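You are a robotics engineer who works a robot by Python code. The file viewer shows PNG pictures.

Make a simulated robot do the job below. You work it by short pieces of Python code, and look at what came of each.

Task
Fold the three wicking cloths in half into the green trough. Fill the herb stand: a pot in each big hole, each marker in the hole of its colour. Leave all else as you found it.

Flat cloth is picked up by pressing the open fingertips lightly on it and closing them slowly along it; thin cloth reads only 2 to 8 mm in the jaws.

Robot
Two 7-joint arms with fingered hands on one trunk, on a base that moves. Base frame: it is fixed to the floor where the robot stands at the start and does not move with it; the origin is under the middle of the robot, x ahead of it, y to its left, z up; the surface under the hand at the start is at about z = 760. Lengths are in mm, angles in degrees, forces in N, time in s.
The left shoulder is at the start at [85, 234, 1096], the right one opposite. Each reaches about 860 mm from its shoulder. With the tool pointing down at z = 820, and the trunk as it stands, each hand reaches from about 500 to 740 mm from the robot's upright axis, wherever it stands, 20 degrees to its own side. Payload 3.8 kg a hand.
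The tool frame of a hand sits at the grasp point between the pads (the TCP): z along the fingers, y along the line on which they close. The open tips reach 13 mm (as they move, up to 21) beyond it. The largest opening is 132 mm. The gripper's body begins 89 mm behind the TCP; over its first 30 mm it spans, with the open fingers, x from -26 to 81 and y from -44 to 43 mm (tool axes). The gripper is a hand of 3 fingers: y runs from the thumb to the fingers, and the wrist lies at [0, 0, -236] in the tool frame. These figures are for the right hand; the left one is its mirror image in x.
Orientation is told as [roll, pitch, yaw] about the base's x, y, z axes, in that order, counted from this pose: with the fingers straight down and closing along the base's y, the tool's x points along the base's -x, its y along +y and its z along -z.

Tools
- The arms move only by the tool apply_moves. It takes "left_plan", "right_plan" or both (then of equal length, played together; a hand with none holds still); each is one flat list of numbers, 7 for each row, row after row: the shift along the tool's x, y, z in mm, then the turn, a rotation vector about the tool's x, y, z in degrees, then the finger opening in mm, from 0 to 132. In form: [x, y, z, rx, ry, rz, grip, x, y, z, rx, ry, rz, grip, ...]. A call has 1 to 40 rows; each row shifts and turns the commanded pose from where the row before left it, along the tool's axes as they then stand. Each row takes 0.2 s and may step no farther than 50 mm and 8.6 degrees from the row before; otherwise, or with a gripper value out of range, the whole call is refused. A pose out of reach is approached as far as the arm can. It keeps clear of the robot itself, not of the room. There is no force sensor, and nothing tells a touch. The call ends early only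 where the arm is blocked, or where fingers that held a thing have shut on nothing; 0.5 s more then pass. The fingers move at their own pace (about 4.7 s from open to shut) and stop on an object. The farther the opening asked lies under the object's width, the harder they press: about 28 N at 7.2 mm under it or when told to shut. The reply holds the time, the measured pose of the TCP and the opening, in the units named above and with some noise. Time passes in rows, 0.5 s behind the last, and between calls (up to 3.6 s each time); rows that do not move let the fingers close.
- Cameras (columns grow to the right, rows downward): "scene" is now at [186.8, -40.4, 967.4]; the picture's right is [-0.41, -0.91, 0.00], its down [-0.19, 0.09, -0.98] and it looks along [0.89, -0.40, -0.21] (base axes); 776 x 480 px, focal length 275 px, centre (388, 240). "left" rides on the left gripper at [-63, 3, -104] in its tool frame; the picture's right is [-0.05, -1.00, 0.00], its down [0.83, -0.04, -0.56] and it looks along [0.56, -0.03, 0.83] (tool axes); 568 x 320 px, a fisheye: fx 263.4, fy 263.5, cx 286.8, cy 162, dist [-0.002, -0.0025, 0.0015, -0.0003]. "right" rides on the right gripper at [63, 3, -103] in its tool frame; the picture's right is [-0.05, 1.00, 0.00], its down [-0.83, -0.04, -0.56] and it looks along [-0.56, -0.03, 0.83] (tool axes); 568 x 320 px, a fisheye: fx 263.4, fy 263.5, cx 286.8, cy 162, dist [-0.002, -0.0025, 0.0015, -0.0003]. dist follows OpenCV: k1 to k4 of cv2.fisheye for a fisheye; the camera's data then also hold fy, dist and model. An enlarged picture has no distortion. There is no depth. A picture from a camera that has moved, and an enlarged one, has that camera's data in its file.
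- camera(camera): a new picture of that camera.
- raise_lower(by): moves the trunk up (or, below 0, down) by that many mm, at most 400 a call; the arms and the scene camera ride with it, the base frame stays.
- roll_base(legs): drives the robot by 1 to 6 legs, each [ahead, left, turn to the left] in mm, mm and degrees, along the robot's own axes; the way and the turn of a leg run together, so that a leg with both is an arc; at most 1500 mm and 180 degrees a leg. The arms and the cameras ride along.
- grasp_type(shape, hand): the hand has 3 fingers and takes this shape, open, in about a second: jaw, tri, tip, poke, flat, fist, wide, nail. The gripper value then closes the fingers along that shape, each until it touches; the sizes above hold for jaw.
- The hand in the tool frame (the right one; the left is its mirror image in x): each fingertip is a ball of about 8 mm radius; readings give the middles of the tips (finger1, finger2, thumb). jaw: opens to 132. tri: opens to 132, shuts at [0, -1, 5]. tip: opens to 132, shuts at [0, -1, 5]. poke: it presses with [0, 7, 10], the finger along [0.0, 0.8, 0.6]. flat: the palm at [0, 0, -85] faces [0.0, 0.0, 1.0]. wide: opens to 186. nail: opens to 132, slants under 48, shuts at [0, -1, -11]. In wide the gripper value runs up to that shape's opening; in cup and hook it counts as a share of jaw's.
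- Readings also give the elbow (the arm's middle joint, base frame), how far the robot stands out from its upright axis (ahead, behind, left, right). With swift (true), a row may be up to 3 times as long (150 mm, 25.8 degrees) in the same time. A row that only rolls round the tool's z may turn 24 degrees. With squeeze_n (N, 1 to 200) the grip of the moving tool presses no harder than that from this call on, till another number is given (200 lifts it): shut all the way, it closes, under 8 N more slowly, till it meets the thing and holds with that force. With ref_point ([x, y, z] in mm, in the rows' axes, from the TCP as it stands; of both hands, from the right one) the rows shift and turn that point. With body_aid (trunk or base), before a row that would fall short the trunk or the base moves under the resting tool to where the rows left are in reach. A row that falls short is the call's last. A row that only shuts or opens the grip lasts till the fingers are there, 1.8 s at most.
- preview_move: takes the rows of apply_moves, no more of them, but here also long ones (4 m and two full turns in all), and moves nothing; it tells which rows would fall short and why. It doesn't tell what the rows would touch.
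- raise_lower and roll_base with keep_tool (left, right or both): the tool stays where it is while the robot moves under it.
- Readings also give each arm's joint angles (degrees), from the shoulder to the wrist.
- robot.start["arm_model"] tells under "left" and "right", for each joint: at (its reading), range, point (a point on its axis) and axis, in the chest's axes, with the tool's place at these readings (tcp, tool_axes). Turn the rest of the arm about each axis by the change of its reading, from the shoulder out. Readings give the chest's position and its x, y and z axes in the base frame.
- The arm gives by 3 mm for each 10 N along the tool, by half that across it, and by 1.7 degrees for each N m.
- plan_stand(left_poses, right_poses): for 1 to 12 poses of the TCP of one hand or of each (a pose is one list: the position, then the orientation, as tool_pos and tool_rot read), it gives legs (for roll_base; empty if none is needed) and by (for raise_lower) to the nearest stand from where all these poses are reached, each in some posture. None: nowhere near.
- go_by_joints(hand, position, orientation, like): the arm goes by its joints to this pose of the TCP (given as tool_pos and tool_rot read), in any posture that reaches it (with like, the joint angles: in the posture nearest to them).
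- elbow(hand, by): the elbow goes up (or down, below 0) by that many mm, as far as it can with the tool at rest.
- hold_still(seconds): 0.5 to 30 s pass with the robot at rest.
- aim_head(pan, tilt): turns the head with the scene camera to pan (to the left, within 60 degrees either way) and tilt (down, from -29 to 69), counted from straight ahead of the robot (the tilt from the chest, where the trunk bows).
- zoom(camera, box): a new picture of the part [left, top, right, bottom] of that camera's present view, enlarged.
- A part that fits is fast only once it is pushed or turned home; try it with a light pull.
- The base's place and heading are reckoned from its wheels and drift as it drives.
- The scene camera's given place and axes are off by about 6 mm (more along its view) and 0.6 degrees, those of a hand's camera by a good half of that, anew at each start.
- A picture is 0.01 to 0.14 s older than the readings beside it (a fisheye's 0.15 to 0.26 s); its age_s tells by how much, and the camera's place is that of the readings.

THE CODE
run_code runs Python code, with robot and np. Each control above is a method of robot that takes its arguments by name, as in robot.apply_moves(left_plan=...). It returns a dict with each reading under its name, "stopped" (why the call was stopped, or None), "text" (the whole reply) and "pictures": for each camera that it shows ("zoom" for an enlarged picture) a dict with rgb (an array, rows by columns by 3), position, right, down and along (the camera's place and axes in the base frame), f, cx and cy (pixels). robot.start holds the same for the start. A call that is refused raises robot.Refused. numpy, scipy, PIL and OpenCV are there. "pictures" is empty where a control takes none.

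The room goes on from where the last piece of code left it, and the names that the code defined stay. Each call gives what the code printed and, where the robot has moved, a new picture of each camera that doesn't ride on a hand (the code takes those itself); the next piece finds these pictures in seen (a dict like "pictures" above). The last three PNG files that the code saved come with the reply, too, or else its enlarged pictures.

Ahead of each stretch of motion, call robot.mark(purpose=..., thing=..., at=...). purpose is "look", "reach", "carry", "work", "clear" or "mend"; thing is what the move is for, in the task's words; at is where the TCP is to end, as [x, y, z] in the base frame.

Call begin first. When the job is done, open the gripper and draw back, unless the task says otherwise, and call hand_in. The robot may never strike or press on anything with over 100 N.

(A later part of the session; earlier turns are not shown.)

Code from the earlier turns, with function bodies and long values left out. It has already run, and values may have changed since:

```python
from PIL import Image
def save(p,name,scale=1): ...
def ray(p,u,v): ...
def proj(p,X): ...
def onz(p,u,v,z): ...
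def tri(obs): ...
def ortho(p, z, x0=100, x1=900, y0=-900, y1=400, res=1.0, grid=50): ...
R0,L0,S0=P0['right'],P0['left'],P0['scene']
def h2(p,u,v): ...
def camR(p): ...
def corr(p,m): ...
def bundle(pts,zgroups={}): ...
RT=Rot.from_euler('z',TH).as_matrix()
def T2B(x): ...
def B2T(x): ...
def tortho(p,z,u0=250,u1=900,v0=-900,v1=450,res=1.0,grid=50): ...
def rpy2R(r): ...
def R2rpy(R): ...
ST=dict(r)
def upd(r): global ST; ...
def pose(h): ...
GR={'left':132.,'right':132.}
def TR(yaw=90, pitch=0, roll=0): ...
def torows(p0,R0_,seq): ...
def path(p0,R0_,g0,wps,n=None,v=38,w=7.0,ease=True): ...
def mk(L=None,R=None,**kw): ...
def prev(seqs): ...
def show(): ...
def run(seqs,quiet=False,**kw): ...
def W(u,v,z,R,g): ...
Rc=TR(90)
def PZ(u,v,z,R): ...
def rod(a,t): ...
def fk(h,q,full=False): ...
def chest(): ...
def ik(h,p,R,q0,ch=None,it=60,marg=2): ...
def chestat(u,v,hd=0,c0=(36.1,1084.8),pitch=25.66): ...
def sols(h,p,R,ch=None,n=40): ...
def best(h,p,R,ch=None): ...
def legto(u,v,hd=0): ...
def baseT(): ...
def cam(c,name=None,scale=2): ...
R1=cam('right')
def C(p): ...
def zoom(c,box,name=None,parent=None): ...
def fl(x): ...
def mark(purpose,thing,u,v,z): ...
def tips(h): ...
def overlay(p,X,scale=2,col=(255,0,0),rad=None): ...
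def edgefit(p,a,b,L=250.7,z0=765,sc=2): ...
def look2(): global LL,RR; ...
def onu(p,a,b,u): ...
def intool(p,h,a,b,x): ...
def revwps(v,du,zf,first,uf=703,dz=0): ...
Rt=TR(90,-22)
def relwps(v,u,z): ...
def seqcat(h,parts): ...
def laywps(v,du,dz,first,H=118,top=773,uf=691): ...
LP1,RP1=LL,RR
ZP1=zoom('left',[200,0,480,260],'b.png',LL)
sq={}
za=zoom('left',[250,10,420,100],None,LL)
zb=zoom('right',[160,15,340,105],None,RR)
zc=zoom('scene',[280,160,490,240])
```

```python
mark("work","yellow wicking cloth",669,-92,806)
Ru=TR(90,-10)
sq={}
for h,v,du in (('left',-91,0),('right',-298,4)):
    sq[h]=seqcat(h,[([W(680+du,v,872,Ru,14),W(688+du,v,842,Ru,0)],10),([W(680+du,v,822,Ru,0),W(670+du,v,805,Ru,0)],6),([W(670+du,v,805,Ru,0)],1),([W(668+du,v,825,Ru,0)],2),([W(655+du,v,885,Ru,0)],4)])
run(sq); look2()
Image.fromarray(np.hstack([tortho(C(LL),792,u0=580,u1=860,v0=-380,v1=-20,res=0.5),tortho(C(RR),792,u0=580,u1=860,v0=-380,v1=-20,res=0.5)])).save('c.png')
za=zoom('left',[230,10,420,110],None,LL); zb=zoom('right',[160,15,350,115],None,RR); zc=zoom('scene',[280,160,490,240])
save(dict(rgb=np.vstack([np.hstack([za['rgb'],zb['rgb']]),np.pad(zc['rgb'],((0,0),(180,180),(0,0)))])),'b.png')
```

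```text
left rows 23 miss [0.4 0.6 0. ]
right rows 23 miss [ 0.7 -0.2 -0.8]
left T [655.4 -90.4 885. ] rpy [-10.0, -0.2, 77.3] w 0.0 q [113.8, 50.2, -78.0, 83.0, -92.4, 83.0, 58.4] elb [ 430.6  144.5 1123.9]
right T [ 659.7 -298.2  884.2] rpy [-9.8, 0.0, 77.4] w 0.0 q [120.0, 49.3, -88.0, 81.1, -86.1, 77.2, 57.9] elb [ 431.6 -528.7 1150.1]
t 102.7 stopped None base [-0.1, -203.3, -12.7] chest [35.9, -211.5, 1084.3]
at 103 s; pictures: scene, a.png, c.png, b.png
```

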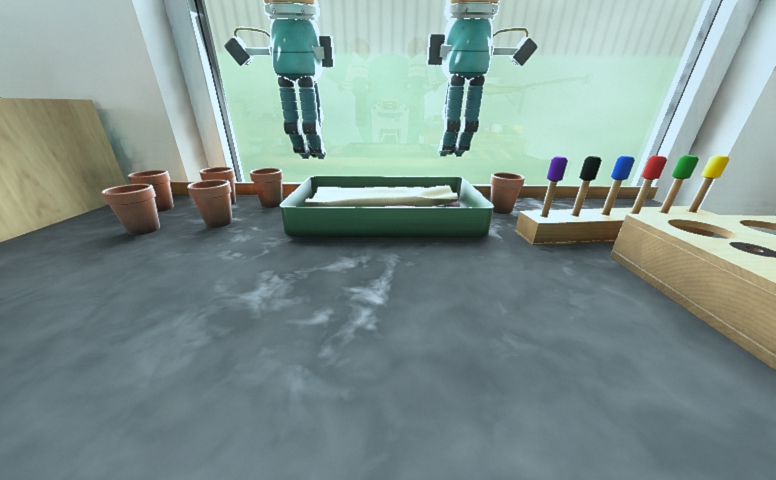

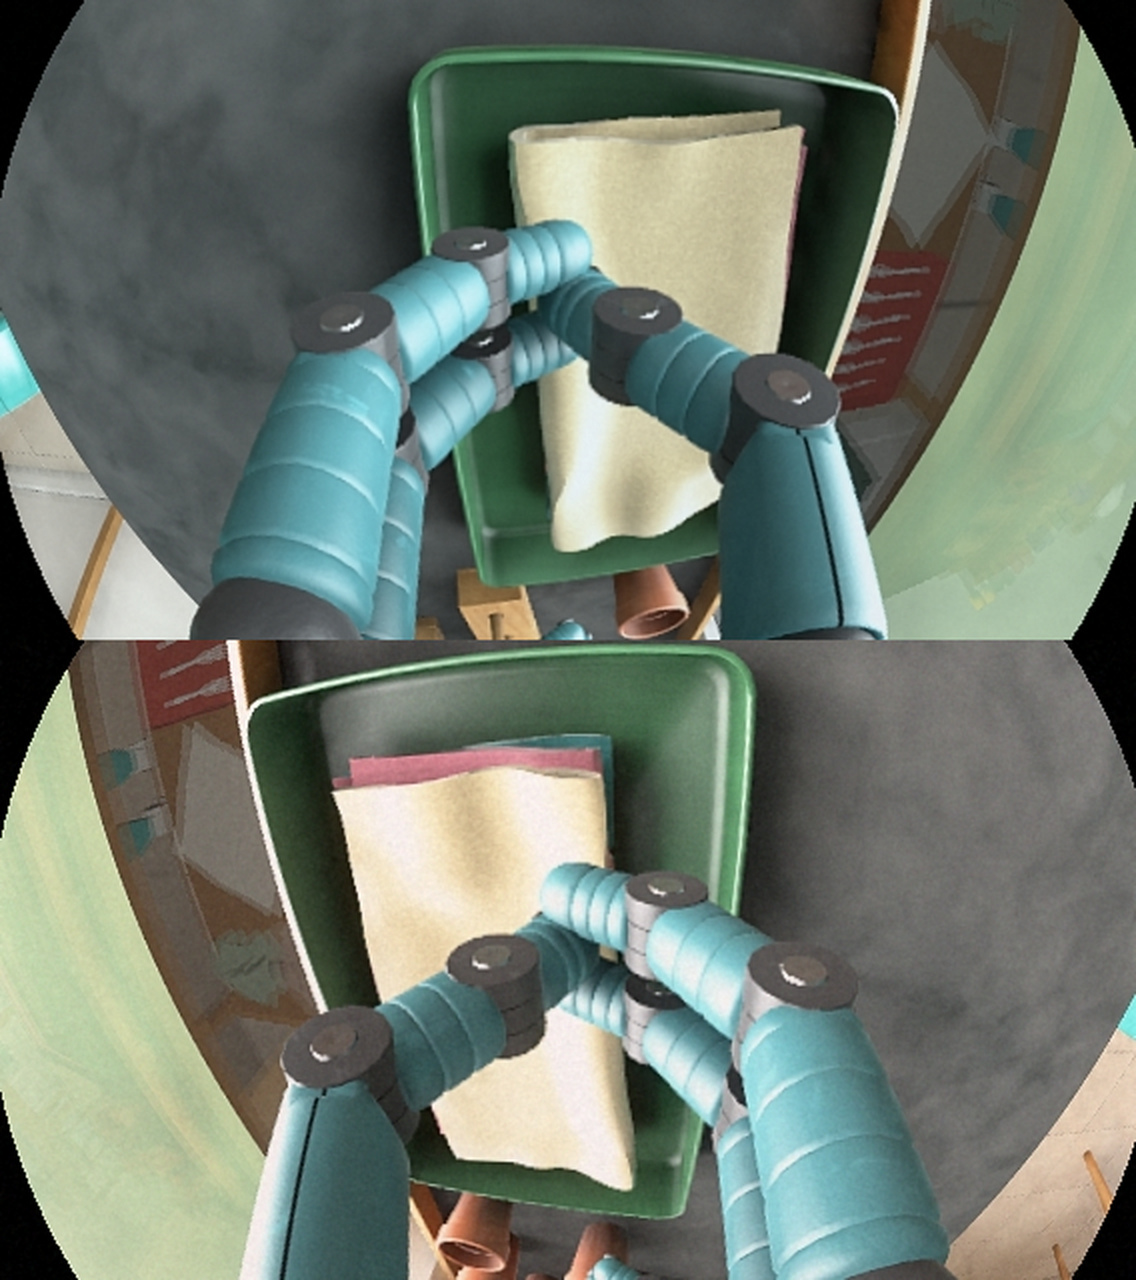

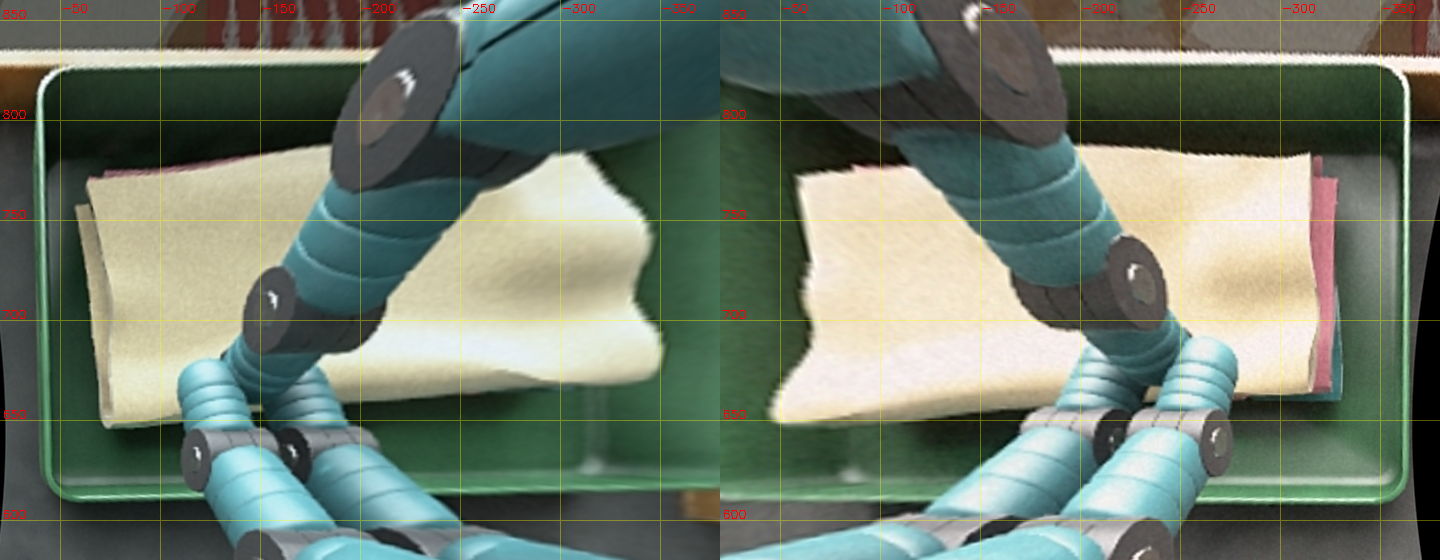

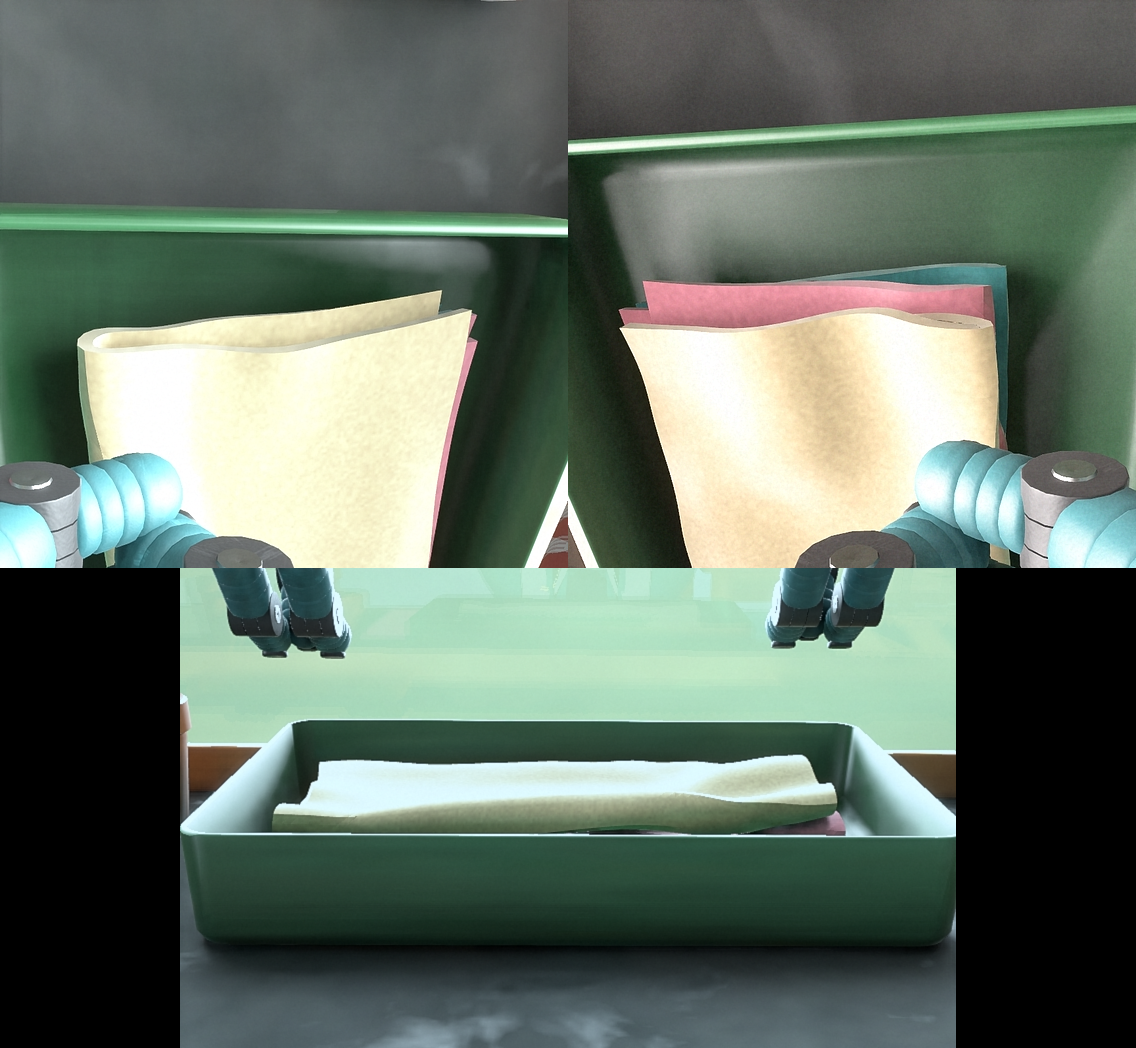

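```python
from scipy.optimize import minimize
from scipy.ndimage import map_coordinates, gaussian_filter
def gray(p,ch=None):
    im=p['rgb'].astype(float); g=im[...,0] if ch is None else im@np.array(ch); return gaussian_filter(g,0.7)
def ringval(p,g,u,v,z,r,n=72):
    a=np.linspace(0,2*np.pi,n,endpoint=False)
    X=np.stack([u+r*np.cos(a),v+r*np.sin(a),np.full(n,z)],1)@RT.T
    uv=np.nan_to_num(proj(p,X),nan=-5)
    return map_coordinates(g,[uv[:,1],uv[:,0]],order=1,cval=np.nan)
def fitpot(p,u,v,z=828,r=26.3,rng=12):
    p=C(p); g=gray(p)
    def sc(x):
        m=ringval(p,g,x[0],x[1],z,x[2]); i=ringval(p,g,x[0],x[1],z,x[2]-3.5); o=ringval(p,g,x[0],x[1],z,x[2]+3.5)
        return -np.nansum(np.clip(np.minimum(m-i,m-o),-10,50))/72
    c=min(([u+a,v+b,r] for a in np.arange(-rng,rng+1,1.5) for b in np.arange(-rng,rng+1,1.5)),key=sc)
    o=minimize(sc,c,method='Nelder-Mead',options=dict(initial_simplex=[c]+list(np.array(c)+np.eye(3)),xatol=0.05,fatol=0.01)); return o.x,-o.fun
POT={'A':(640,188),'B':(672,85),'C':(748,238),'D':(780,133),'E':(775,34),'F':(747,-422)}
for k in 'ABCDE': print(k,fitpot(ZP1,*POT[k]),fitpot(LP1,*POT[k]),fitpot(RP1,*POT[k]))
print('F',fitpot(R0,*POT['F']),fitpot(LL,*POT['F']))
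Image.fromarray(np.hstack([tortho(C(ZP1),828,u0=580,u1=860,v0=-20,v1=300,res=0.5),tortho(C(RP1),828,u0=580,u1=860,v0=-20,v1=300,res=0.5)])).save('a.png')
Image.fromarray(tortho(C(R1),821,u0=320,u1=600,v0=-800,v1=-490,res=0.33)).save('b.png')
zp=zoom('scene',[470,160,550,225],'c.png')
```

```text
A (array([637. , 188. ,  26.3]), np.float64(50.0)) (array([637. , 188. ,  26.3]), np.float64(50.0)) (array([637.2, 187.7,  26.9]), np.float64(27.823746222764257))
B (array([670. ,  86.8,  27. ]), np.float64(48.99904614557235)) (array([670.2,  86.8,  27. ]), np.float64(49.64773603612916)) (array([667.6,  84.8,  27.1]), np.float64(44.84102492516329))
C (array([737.5, 238. ,  26.3]), np.float64(37.5)) (array([737.1, 238.1,  26.9]), np.float64(24.90495892947496)) (array([740.1, 235.1,  26.9]), np.float64(15.32065764137993))
D (array([774.3, 134.7,  27.9]), np.float64(42.42936549952893)) (array([774.6, 134.7,  27.8]), np.float64(38.99296064444276)) (array([774.4, 128.8,  27.5]), np.float64(27.328860385680898))
E (array([769.2,  35.4,  26.4]), np.float64(21.34463012345107)) (array([768.5,  36. ,  26.6]), np.float64(19.630917360784824)) (array([767.4,  31.2,  26.3]), np.float64(10.822800251078679))
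F (array([ 737.8, -424.5,   27.1]), np.float64(25.004366770113165)) (array([ 747.1, -421.6,   26.8]), np.float64(13.329505911071434))
at 103 s; pictures: a.png, b.png, c.png
```

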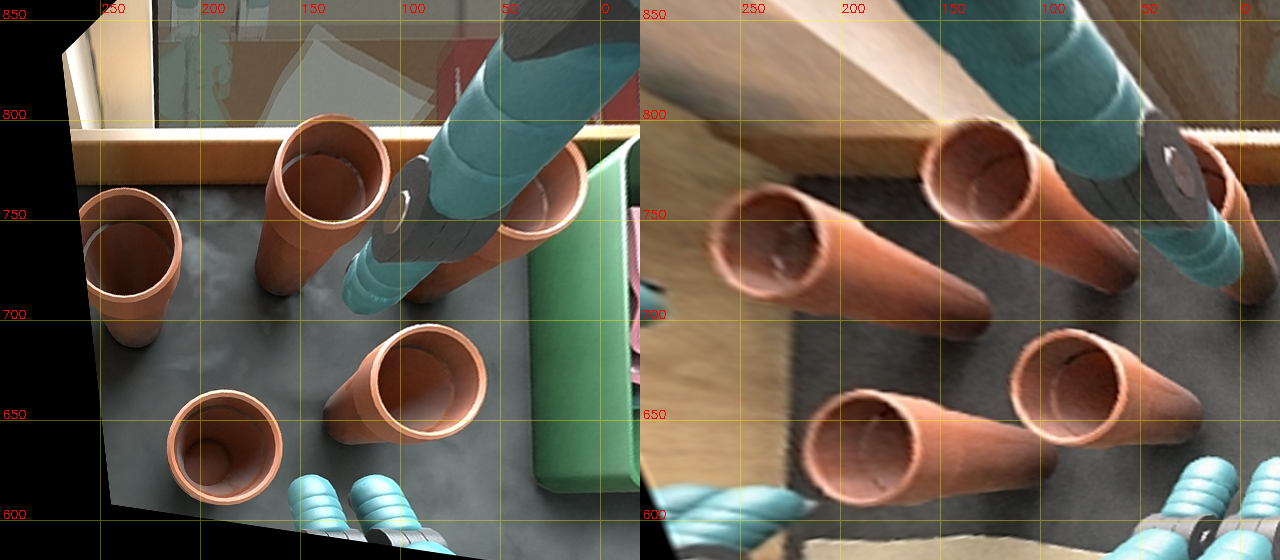

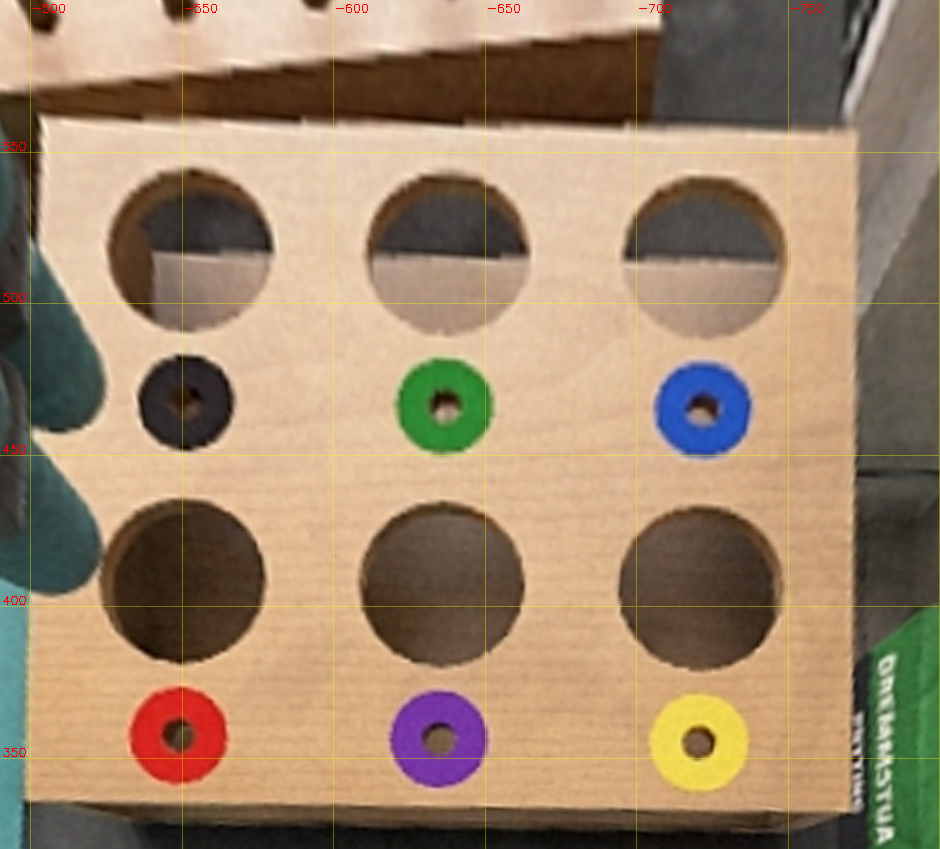

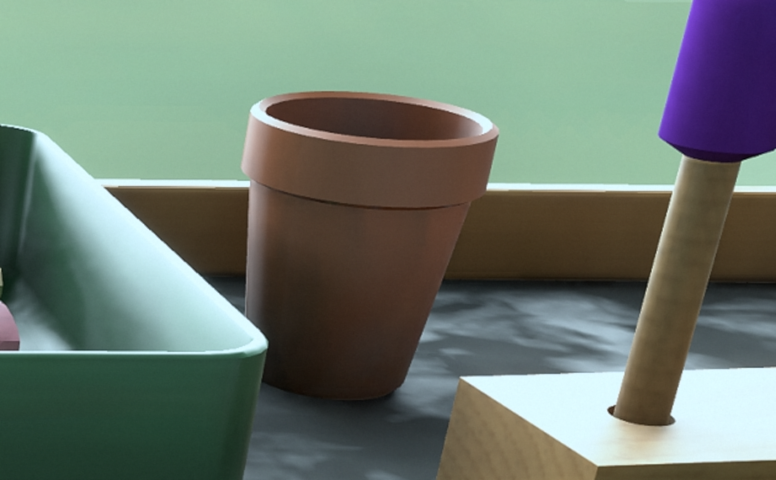

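```python
POT={'A':(637,188),'B':(670,86),'C':(738,238),'D':(774,134),'E':(769,35),'F':(743,-423)}
for ub,vb,lst in ((130,-150,(('left','D'),('right','F'))),(130,60,(('left','A'),('right','E'))),(110,80,(('left','C'),('right','B')))):
    ch=chestat(ub,vb); print(ub,vb,[(round(best(h,T2B([*POT[k],z]),Rc,ch)[0])) for h,k in lst for z in (827,920)])
for ub in (-20,10,40):
    ch=chestat(ub,-550); print(ub,[[round(best(h,T2B([u,v,z]),Rc,ch)[0]) for z in (836,930)] for h,u,v in (('left',525,-556),('right',525,-729),('left',415,-556),('right',415,-729),('left',525,-643),('right',415,-643))])
mark("reach","pots",774,134,827)
r=upd(robot.roll_base(legs=[legto(130,-150)])); show(); print(baseT())
if not r['stopped']:
    sq=mk(L=[W(760,60,885,TR(90,-3),45),W(772,134,872,Rc,82)],R=[W(750,-350,890,TR(90,-3),45),W(744,-423,872,Rc,82)],n=15)
    r_=prev(sq)
    if 'fall short' not in r_['text']:
        run(sq); look2()
        print('D',fitpot(LL,*POT['D']),'F',fitpot(RR,*POT['F']))
```

```text
130 -150 [41, 32, 41, 35]
130 60 [43, 36, 25, 24]
110 80 [43, 34, 43, 35]
-20 [[43, 35], [41, 37], [40, 33], [23, 24], [39, 32], [28, 30]]
10 [[44, 35], [41, 36], [34, 32], [17, 18], [41, 34], [22, 23]]
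40 [[43, 34], [35, 35], [28, 29], [11, 12], [42, 34], [17, 17]]
left T [740.7 -41.2 885.2] rpy [-10.0, -0.2, 77.5] w 0.0 q [113.9, 50.1, -78.0, 83.1, -92.4, 83.0, 58.4] elb [ 516.1  194.3 1124.1]
right T [ 745.7 -248.2  884.5] rpy [-9.8, 0.0, 77.6] w 0.0 q [120.0, 49.3, -88.0, 81.2, -86.1, 77.2, 58.0] elb [ 519.3 -480.2 1149.9]
t 104.4 stopped None base [89.7, -177.7, -12.4] chest [130.4, -183.7, 1084.4]
[ 126.3 -153.9    0.2]
every row is in reach
left fingertips at the last pose, as now bent (base frame): [[781.0, -24.0, 868.0], [777.0, -48.0, 868.0], [787.0, -38.0, 870.0]]
right fingertips at the last pose, as now bent (base frame): [[628.0, -586.0, 867.0], [633.0, -563.0, 867.0], [639.0, -576.0, 870.0]]
left rows 15 miss [ 0.8  0.1 -0.1]
right rows 15 miss [ 0.7  0.1 -0.5]
left T [772.8 134.1 871.9] rpy [-0.2, 0.0, 77.3] w 80.9 q [108.2, 59.0, -76.2, 62.4, -84.9, 88.8, 27.3] elb [ 494.6  244.8 1110.9]
right T [ 744.7 -422.9  871.5] rpy [-0.1, -0.1, 77.6] w 80.0 q [112.8, 64.7, -86.0, 74.2, -79.0, 83.4, 33.6] elb [ 481.8 -563.7 1136.1]
t 107.8 stopped None base [90.0, -177.6, -12.4] chest [131.1, -183.4, 1084.3]
D (array([772.5, 131. ,  27.3]), np.float64(50.0)) F (array([ 740.5, -427.7,   27.4]), np.float64(48.58082311604348))
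at 108 s; pictures: scene, a.png
```

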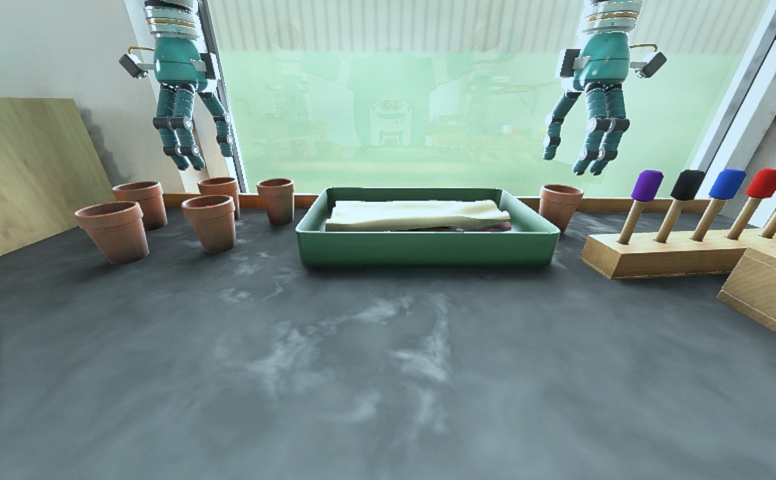

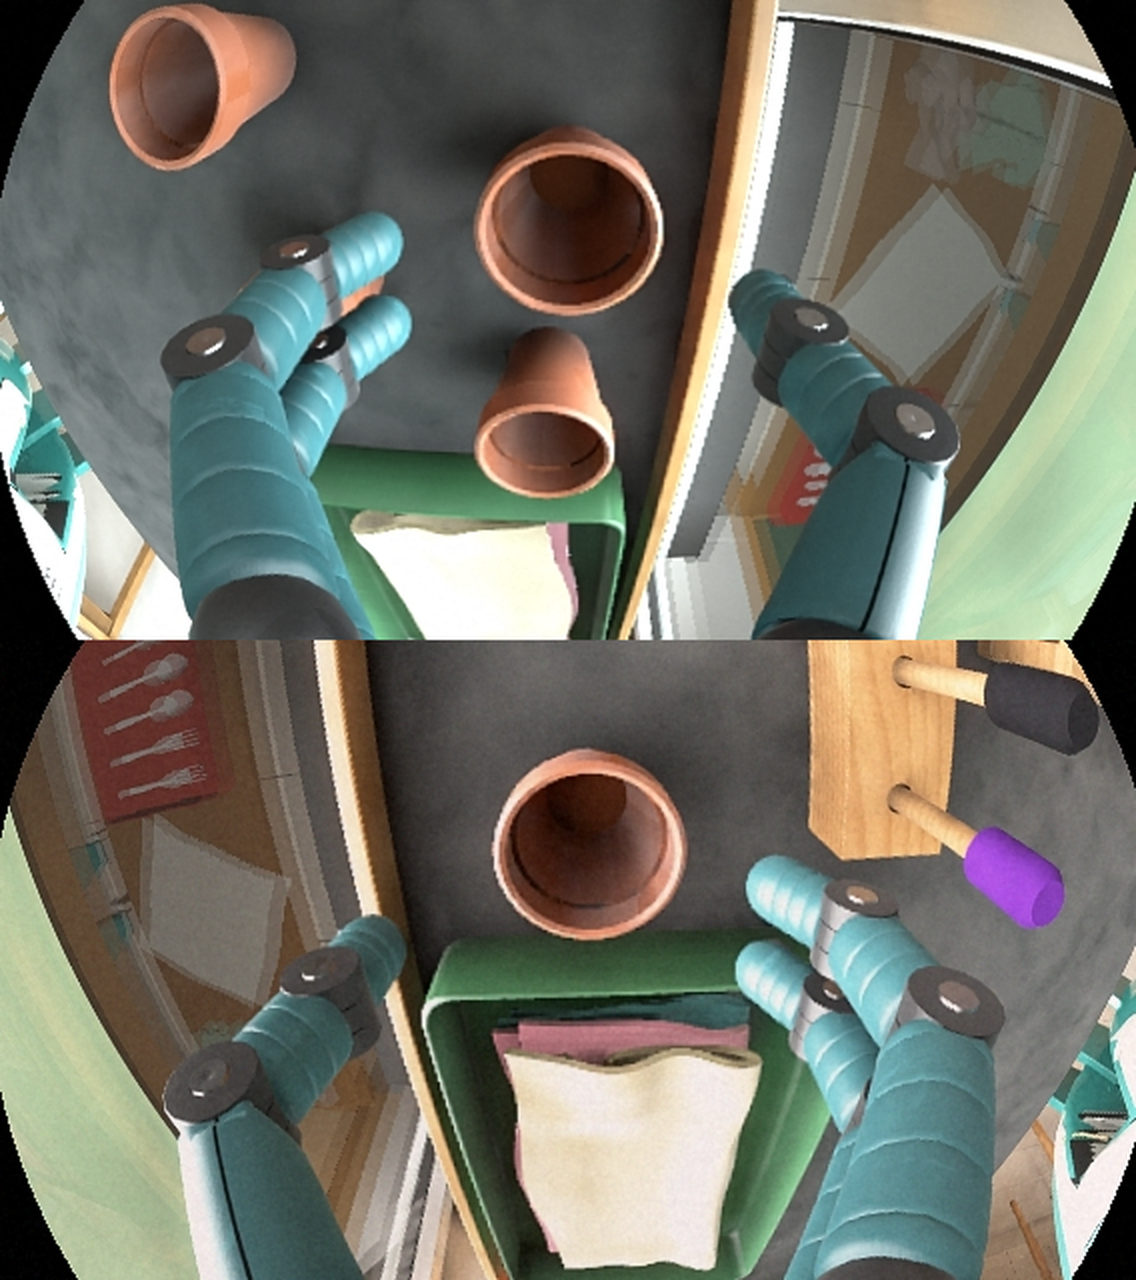

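```python
La,Ra=LL,RR
sq=mk(L=[W(772.5,131.5,850,Rc,80),W(772.5,131.5,829,Rc,76)],R=[W(740.5,-427,850,Rc,80),W(740.5,-427,828,Rc,76)],n=5)
run(sq); look2()
for z in (824,827,830,833):
    print(z,'D',fitpot(La,772,131,z,rng=6)[0],fitpot(LL,772,131,z,rng=6)[0],'F',fitpot(Ra,740,-427,z,rng=6)[0],fitpot(RR,740,-427,z,rng=6)[0])
za=zoom('scene',[150,130,290,230]); zb=zoom('scene',[510,130,650,230]); save(dict(rgb=np.hstack([za['rgb'],zb['rgb']])),'b.png')
```

```text
left rows 5 miss [-0.7  0.9  0.3]
right rows 5 miss [0.3 0.2 0.4]
left T [771.8 132.4 829.3] rpy [0.3, 0.0, 77.4] w 76.0 q [104.5, 57.4, -76.9, 61.9, -86.0, 85.0, 27.3] elb [ 496.1  242.1 1090.9]
right T [ 740.8 -426.8  828.4] rpy [0.0, -0.1, 77.1] w 76.0 q [109.8, 64.4, -88.6, 75.2, -79.7, 78.0, 34.2] elb [ 482.2 -566.4 1121. ]
t 109.8 stopped None base [90.0, -177.6, -12.4] chest [131.1, -183.4, 1084.4]
824 D [773.  129.7  27.8] [772.9 130.5  28.4] F [ 740.5 -425.7   28.2] [ 740.2 -424.    28.7]
827 D [772.2 131.2  27.4] [772.9 132.4  27.6] F [ 740.5 -427.3   27.6] [ 740.2 -425.8   27.9]
830 D [772.5 132.   26.8] [772.8 134.2  26.8] F [ 740.6 -428.4   27.1] [ 740.1 -427.5   27.1]
833 D [772.  134.   26.3] [772.6 135.8  26.1] F [ 740.5 -429.5   26.5] [ 739.9 -429.3   26.3]
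at 110 s; pictures: scene, a.png, b.png
```

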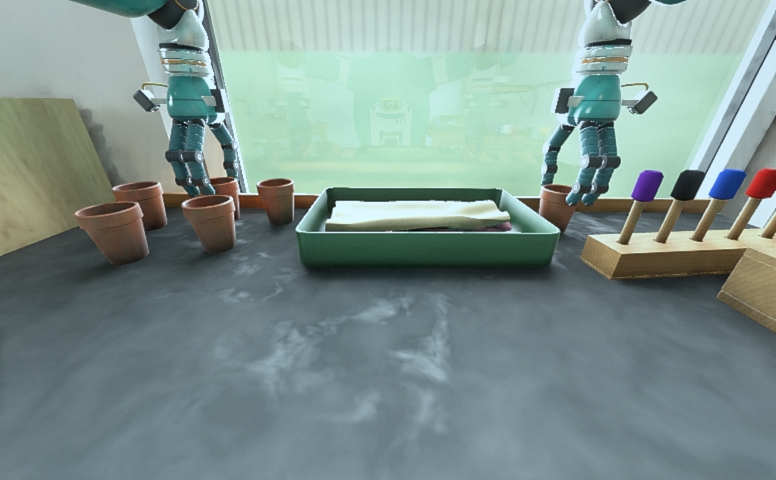

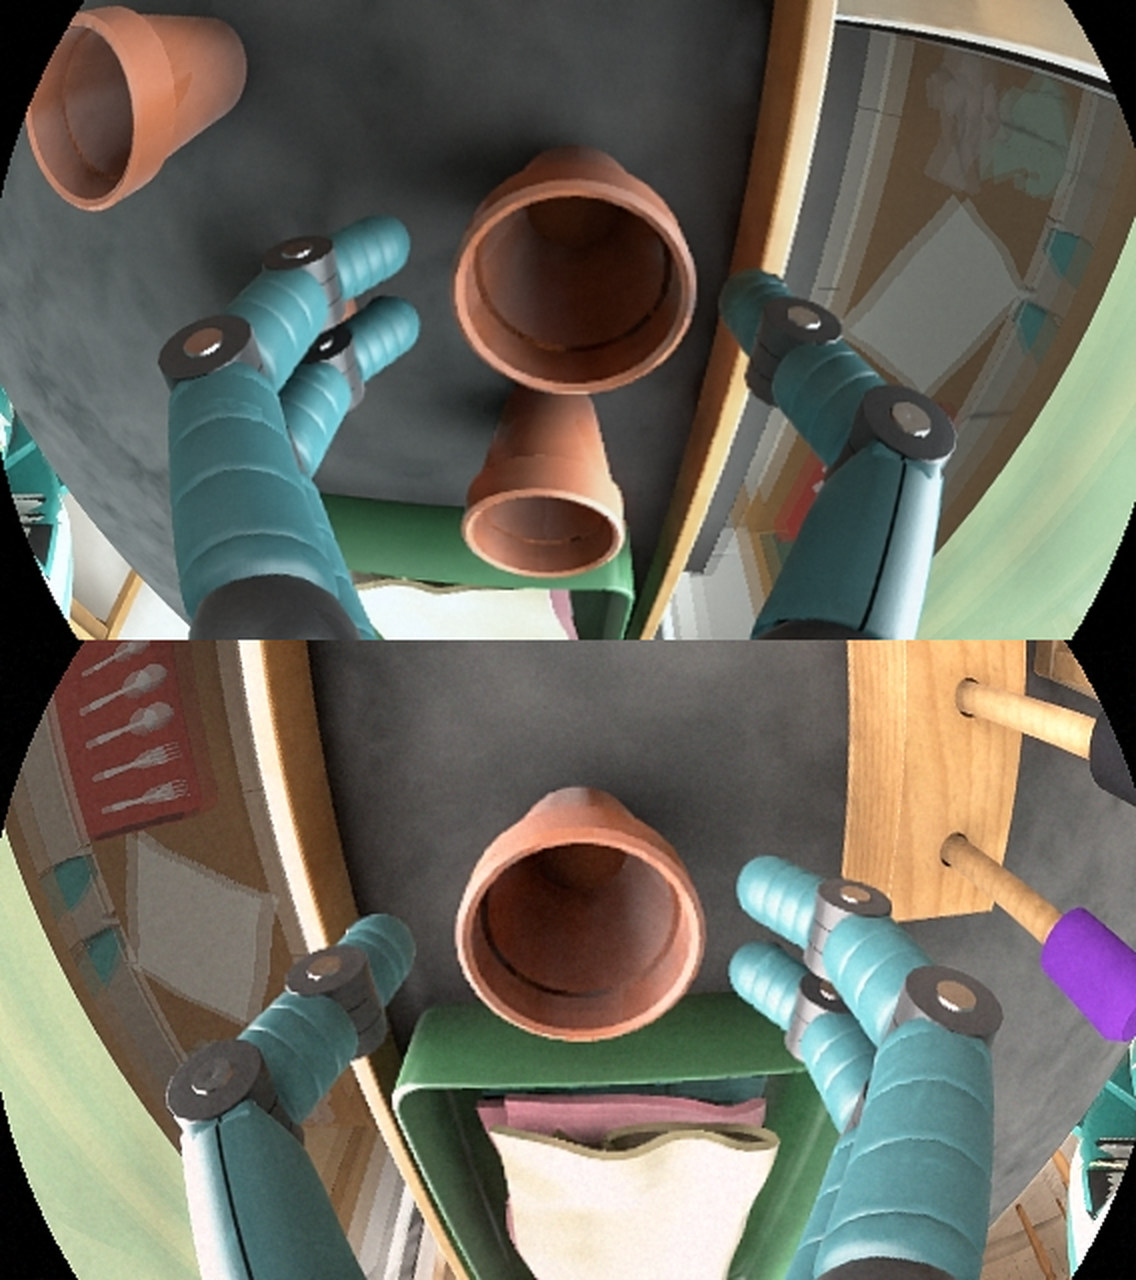

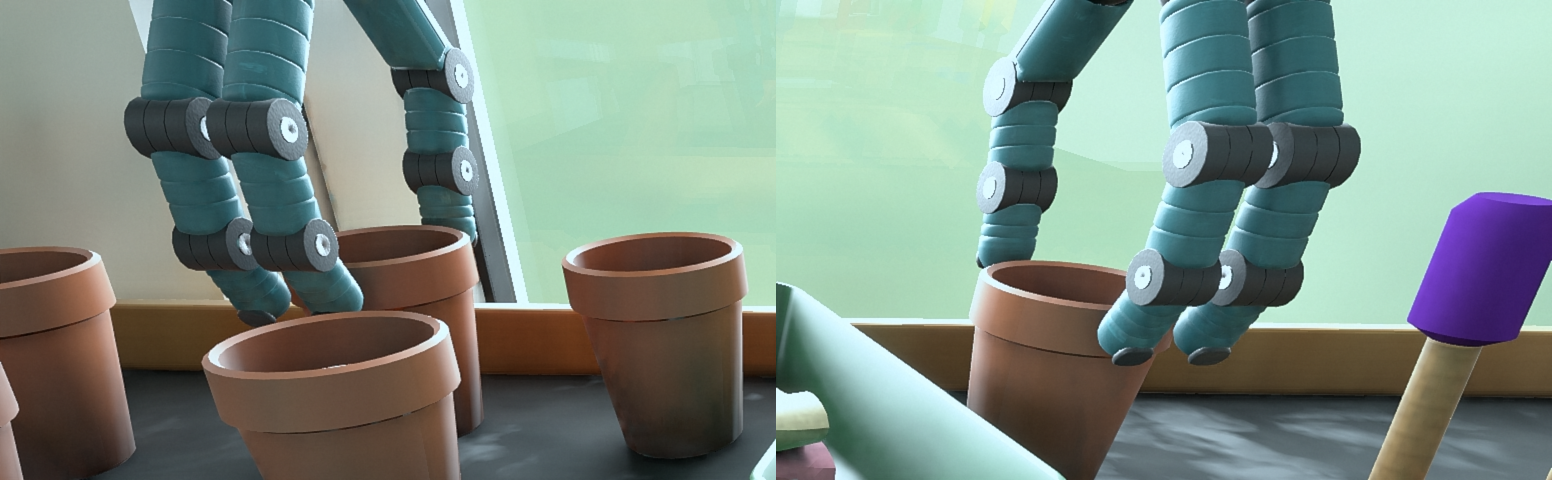

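```python
r=upd(robot.apply_moves(left_plan=[0,0,1,0,0,0,70,0,0,0,0,0,0,0],right_plan=[0,0,1,0,0,0,70,0,0,0,0,0,0,0],squeeze_n=14)); GR['left']=GR['right']=0
show(); print(ST['left_fingertips'],ST['right_fingertips']); look2()
print(fitpot(LL,772,131,829,rng=6),fitpot(RR,740,-427,829,rng=6))
za=zoom('scene',[150,130,290,230]); zb=zoom('scene',[510,130,650,230]); save(dict(rgb=np.hstack([za['rgb'],zb['rgb']])),'b.png')
```

```text
left T [772.2 132.3 828. ] rpy [0.3, 0.0, 77.4] w 48.4 q [104.4, 57.3, -76.9, 61.8, -86.0, 84.9, 27.3] elb [ 496.4  242.  1090.1]
right T [ 740.8 -426.7  827.1] rpy [0.0, -0.1, 77.1] w 49.3 q [109.7, 64.3, -88.6, 75.2, -79.7, 77.9, 34.2] elb [ 482.2 -566.5 1120. ]
t 111.9 stopped None base [90.0, -177.6, -12.4] chest [131.2, -183.4, 1084.4]
[[-11.9, 32.9, 4.4], [12.1, 31.7, 4.5], [0.0, -33.1, 4.8]] [[12.3, 33.6, 4.8], [-11.7, 33.9, 4.9], [0.2, -32.5, 3.9]]
(array([770.2, 132.5,  26.8]), np.float64(45.69724720656397)) (array([ 740.3, -426.2,   27.4]), np.float64(42.483509912471476))
at 112 s; pictures: scene, a.png, b.png
```

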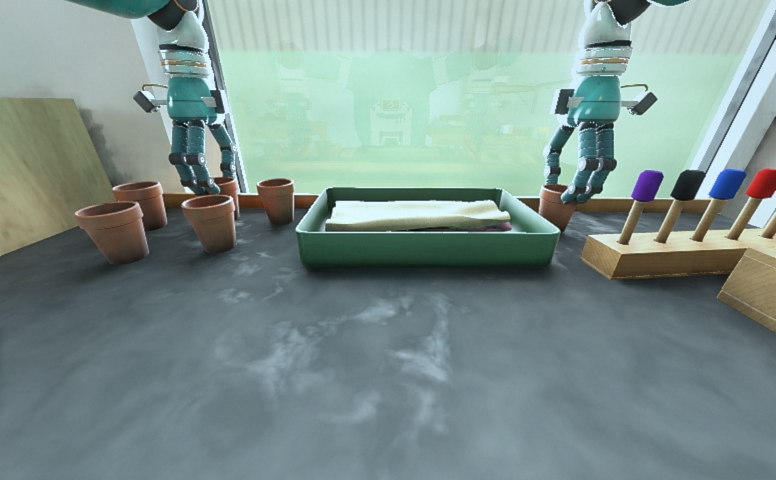

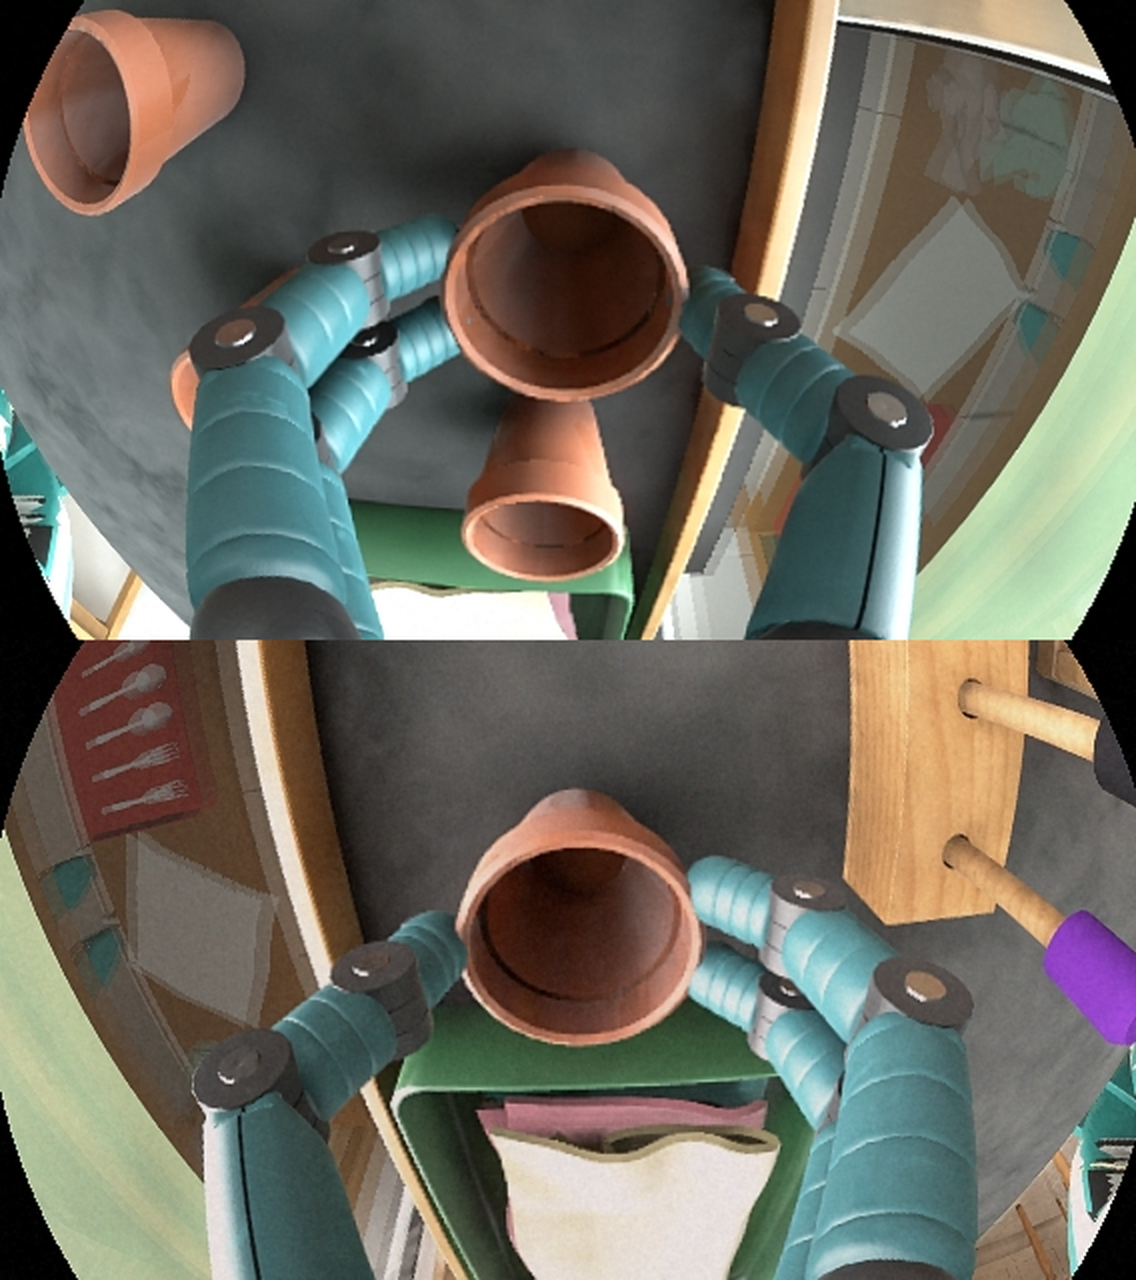

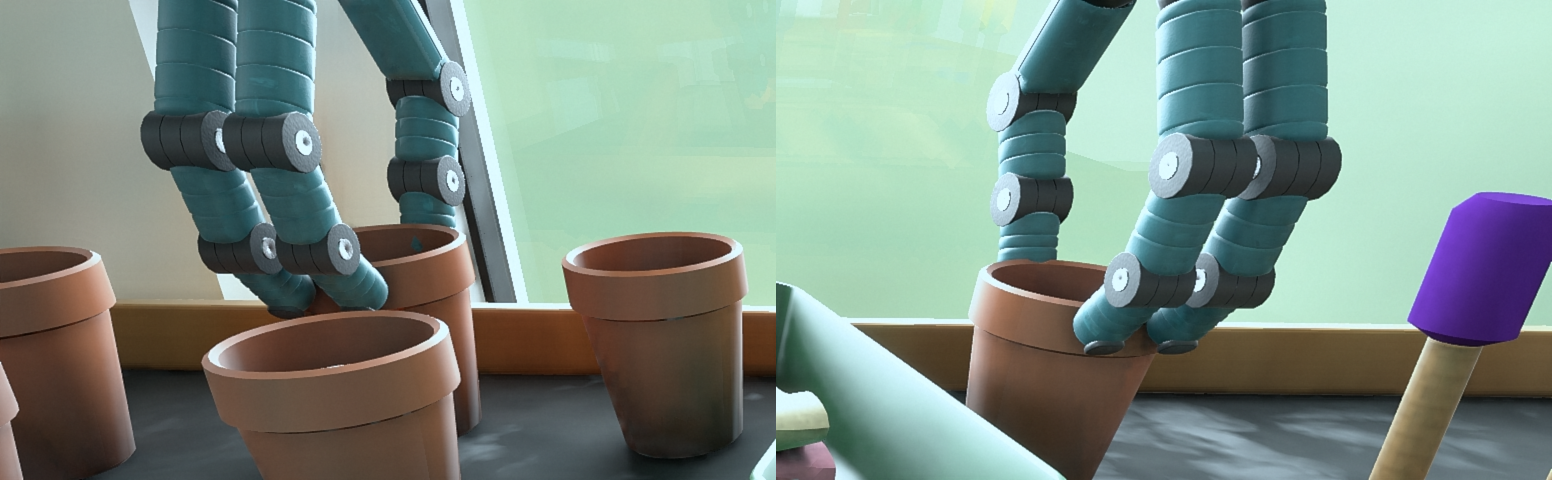

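```python
mark("carry","pots",525,-556,838)
b=baseT()
sq=mk(L=[W(772,132,875,Rc,0),W(750,110,918,Rc,0),W(b[0]+465,b[1]+4,925,Rc,0)],R=[W(741,-425,875,Rc,0),W(722,-385,918,Rc,0),W(665,-340,925,Rc,0),W(b[0]+465,b[1]-169,925,Rc,0)],v=32)
r_=prev(sq)
if 'fall short' not in r_['text']:
    r=run(sq)
    if not r['stopped'] and ST['left_gripper_width']>45 and ST['right_gripper_width']>45:
        r=upd(robot.roll_base(legs=[legto(5,-560)])); show(); print(baseT())
    look2(); S=cam('scene')
    Image.fromarray(np.hstack([tortho(C(LL),821,u0=320,u1=600,v0=-800,v1=-490,res=0.5),tortho(C(RR),821,u0=320,u1=600,v0=-800,v1=-490,res=0.5)])).save('c.png')
```

```text
every row is in reach
left fingertips at the last pose, as now bent (base frame): [[515.0, -257.0, 920.0], [511.0, -280.0, 920.0], [577.0, -283.0, 921.0]]
right fingertips at the last pose, as now bent (base frame): [[471.0, -449.0, 920.0], [476.0, -425.0, 920.0], [538.0, -451.0, 921.0]]
left rows 15 miss [-0.6  0.  -0.3]
right rows 15 miss [-0.4 -0.4  0.1]
left T [ 591.  -149.7  924.7] rpy [0.2, 0.1, 77.4] w 48.4 q [120.8, 42.2, -75.3, 98.7, -79.6, 90.6, 83.1] elb [ 526.7  142.2 1151.8]
right T [ 591.1 -323.1  925.1] rpy [0.1, -0.1, 77.5] w 49.3 q [122.0, 72.5, -84.4, 114.3, -75.2, 84.5, 67.5] elb [ 451.8 -586.7 1183.1]
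t 115.4 stopped None base [90.0, -177.6, -12.4] chest [131.2, -183.4, 1084.8]
left T [ 473.2 -564.7  925.3] rpy [0.2, 0.1, 77.3] w 48.4 q [120.8, 42.2, -75.2, 98.6, -79.5, 90.6, 82.9] elb [ 409.4 -272.4 1153. ]
right T [ 472.9 -737.9  924.9] rpy [0.1, 0.0, 77.5] w 49.3 q [122.0, 72.5, -84.4, 114.2, -75.2, 84.5, 67.4] elb [  333.5 -1001.3  1183.1]
t 119.8 stopped None base [-112.9, -551.3, -12.2] chest [-74.7, -561.8, 1085.0]
[  10.1 -562.7    0.4]
at 120 s; pictures: scene, a.png, c.png
```

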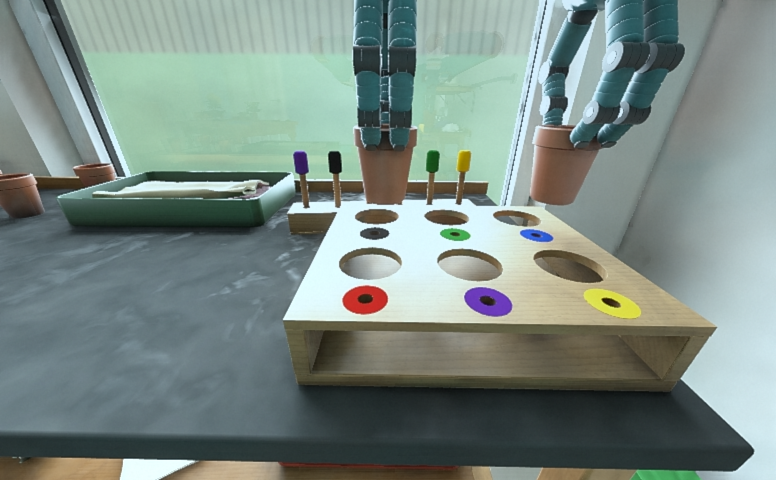

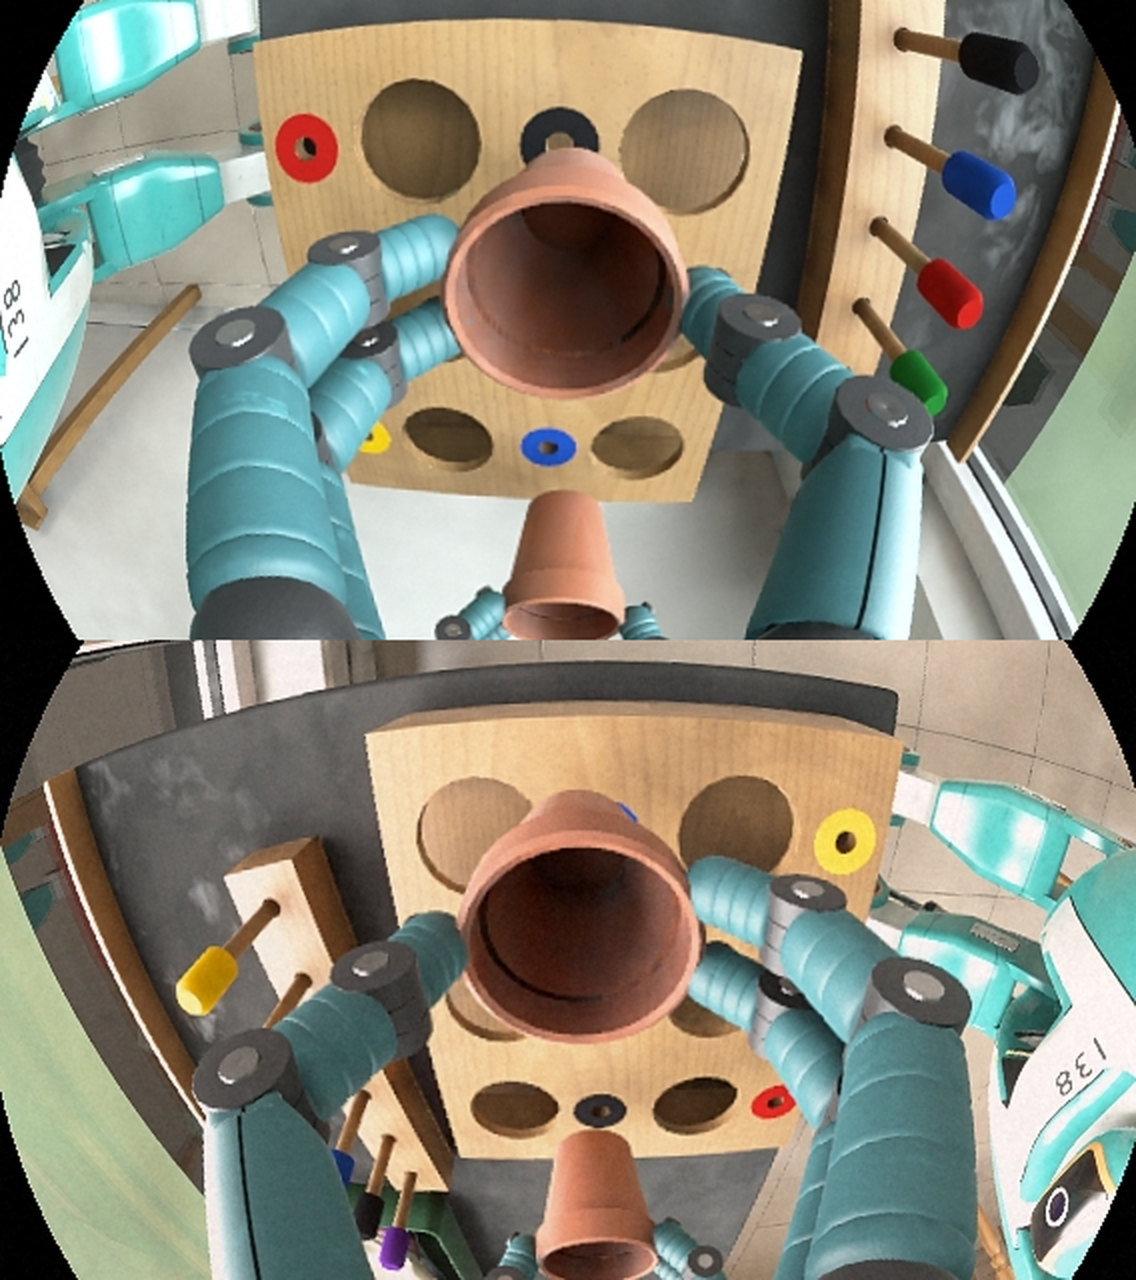

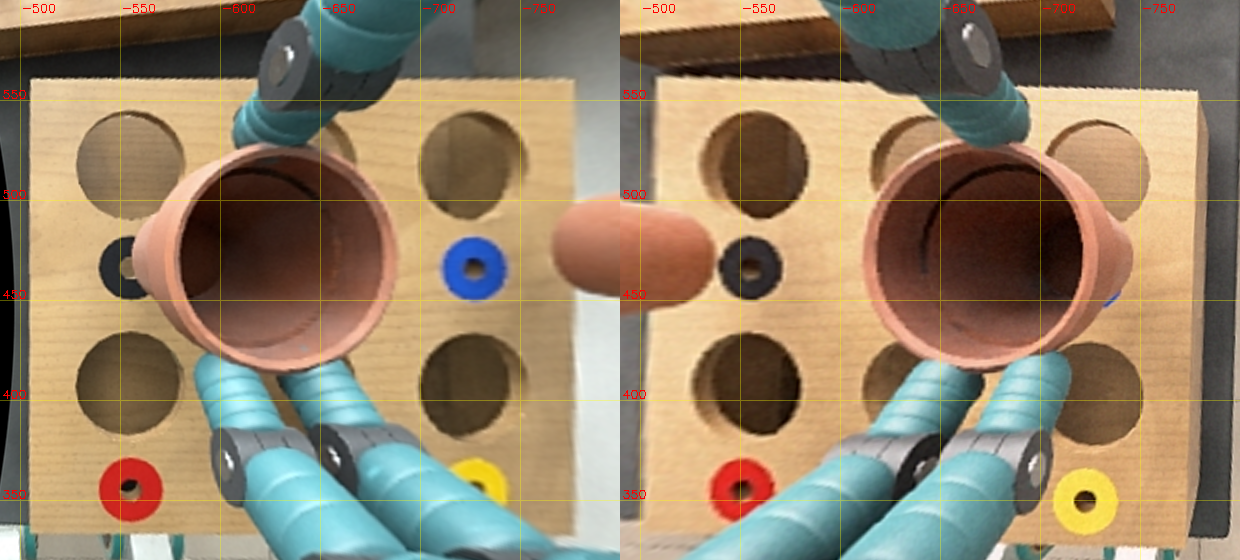

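```python
tL=(519.5,-555); tR=(514,-727.5)
sq=mk(L=[W(tL[0]-8,tL[1]-1,912,Rc,0),W(*tL,888,Rc,0),W(*tL,860,Rc,0),W(*tL,837.5,Rc,0)],R=[W(tR[0]-8,tR[1]-1,912,Rc,0),W(*tR,888,Rc,0),W(*tR,860,Rc,0),W(*tR,836,Rc,0)],v=14)
run(sq); look2()
z_=zoom('scene',[330,140,570,260],'b.png')
```

```text
left rows 11 miss [0.  0.4 1.9]
right rows 11 miss [0.3 0.1 2.9]
left T [ 519.5 -554.6  839.4] rpy [-0.3, 0.1, 77.3] w 48.4 q [112.8, 39.4, -79.8, 90.3, -88.0, 84.3, 75.2] elb [ 415.  -275.1 1103. ]
right T [ 514.3 -727.4  838.9] rpy [0.0, -0.1, 77.5] w 49.3 q [112.9, 64.6, -87.4, 105.1, -84.0, 77.4, 64.4] elb [ 363.2 -978.4 1136. ]
t 122.3 stopped None base [-113.0, -551.4, -12.1] chest [-75.2, -561.3, 1084.9]
at 122 s; pictures: scene, a.png, b.png
```

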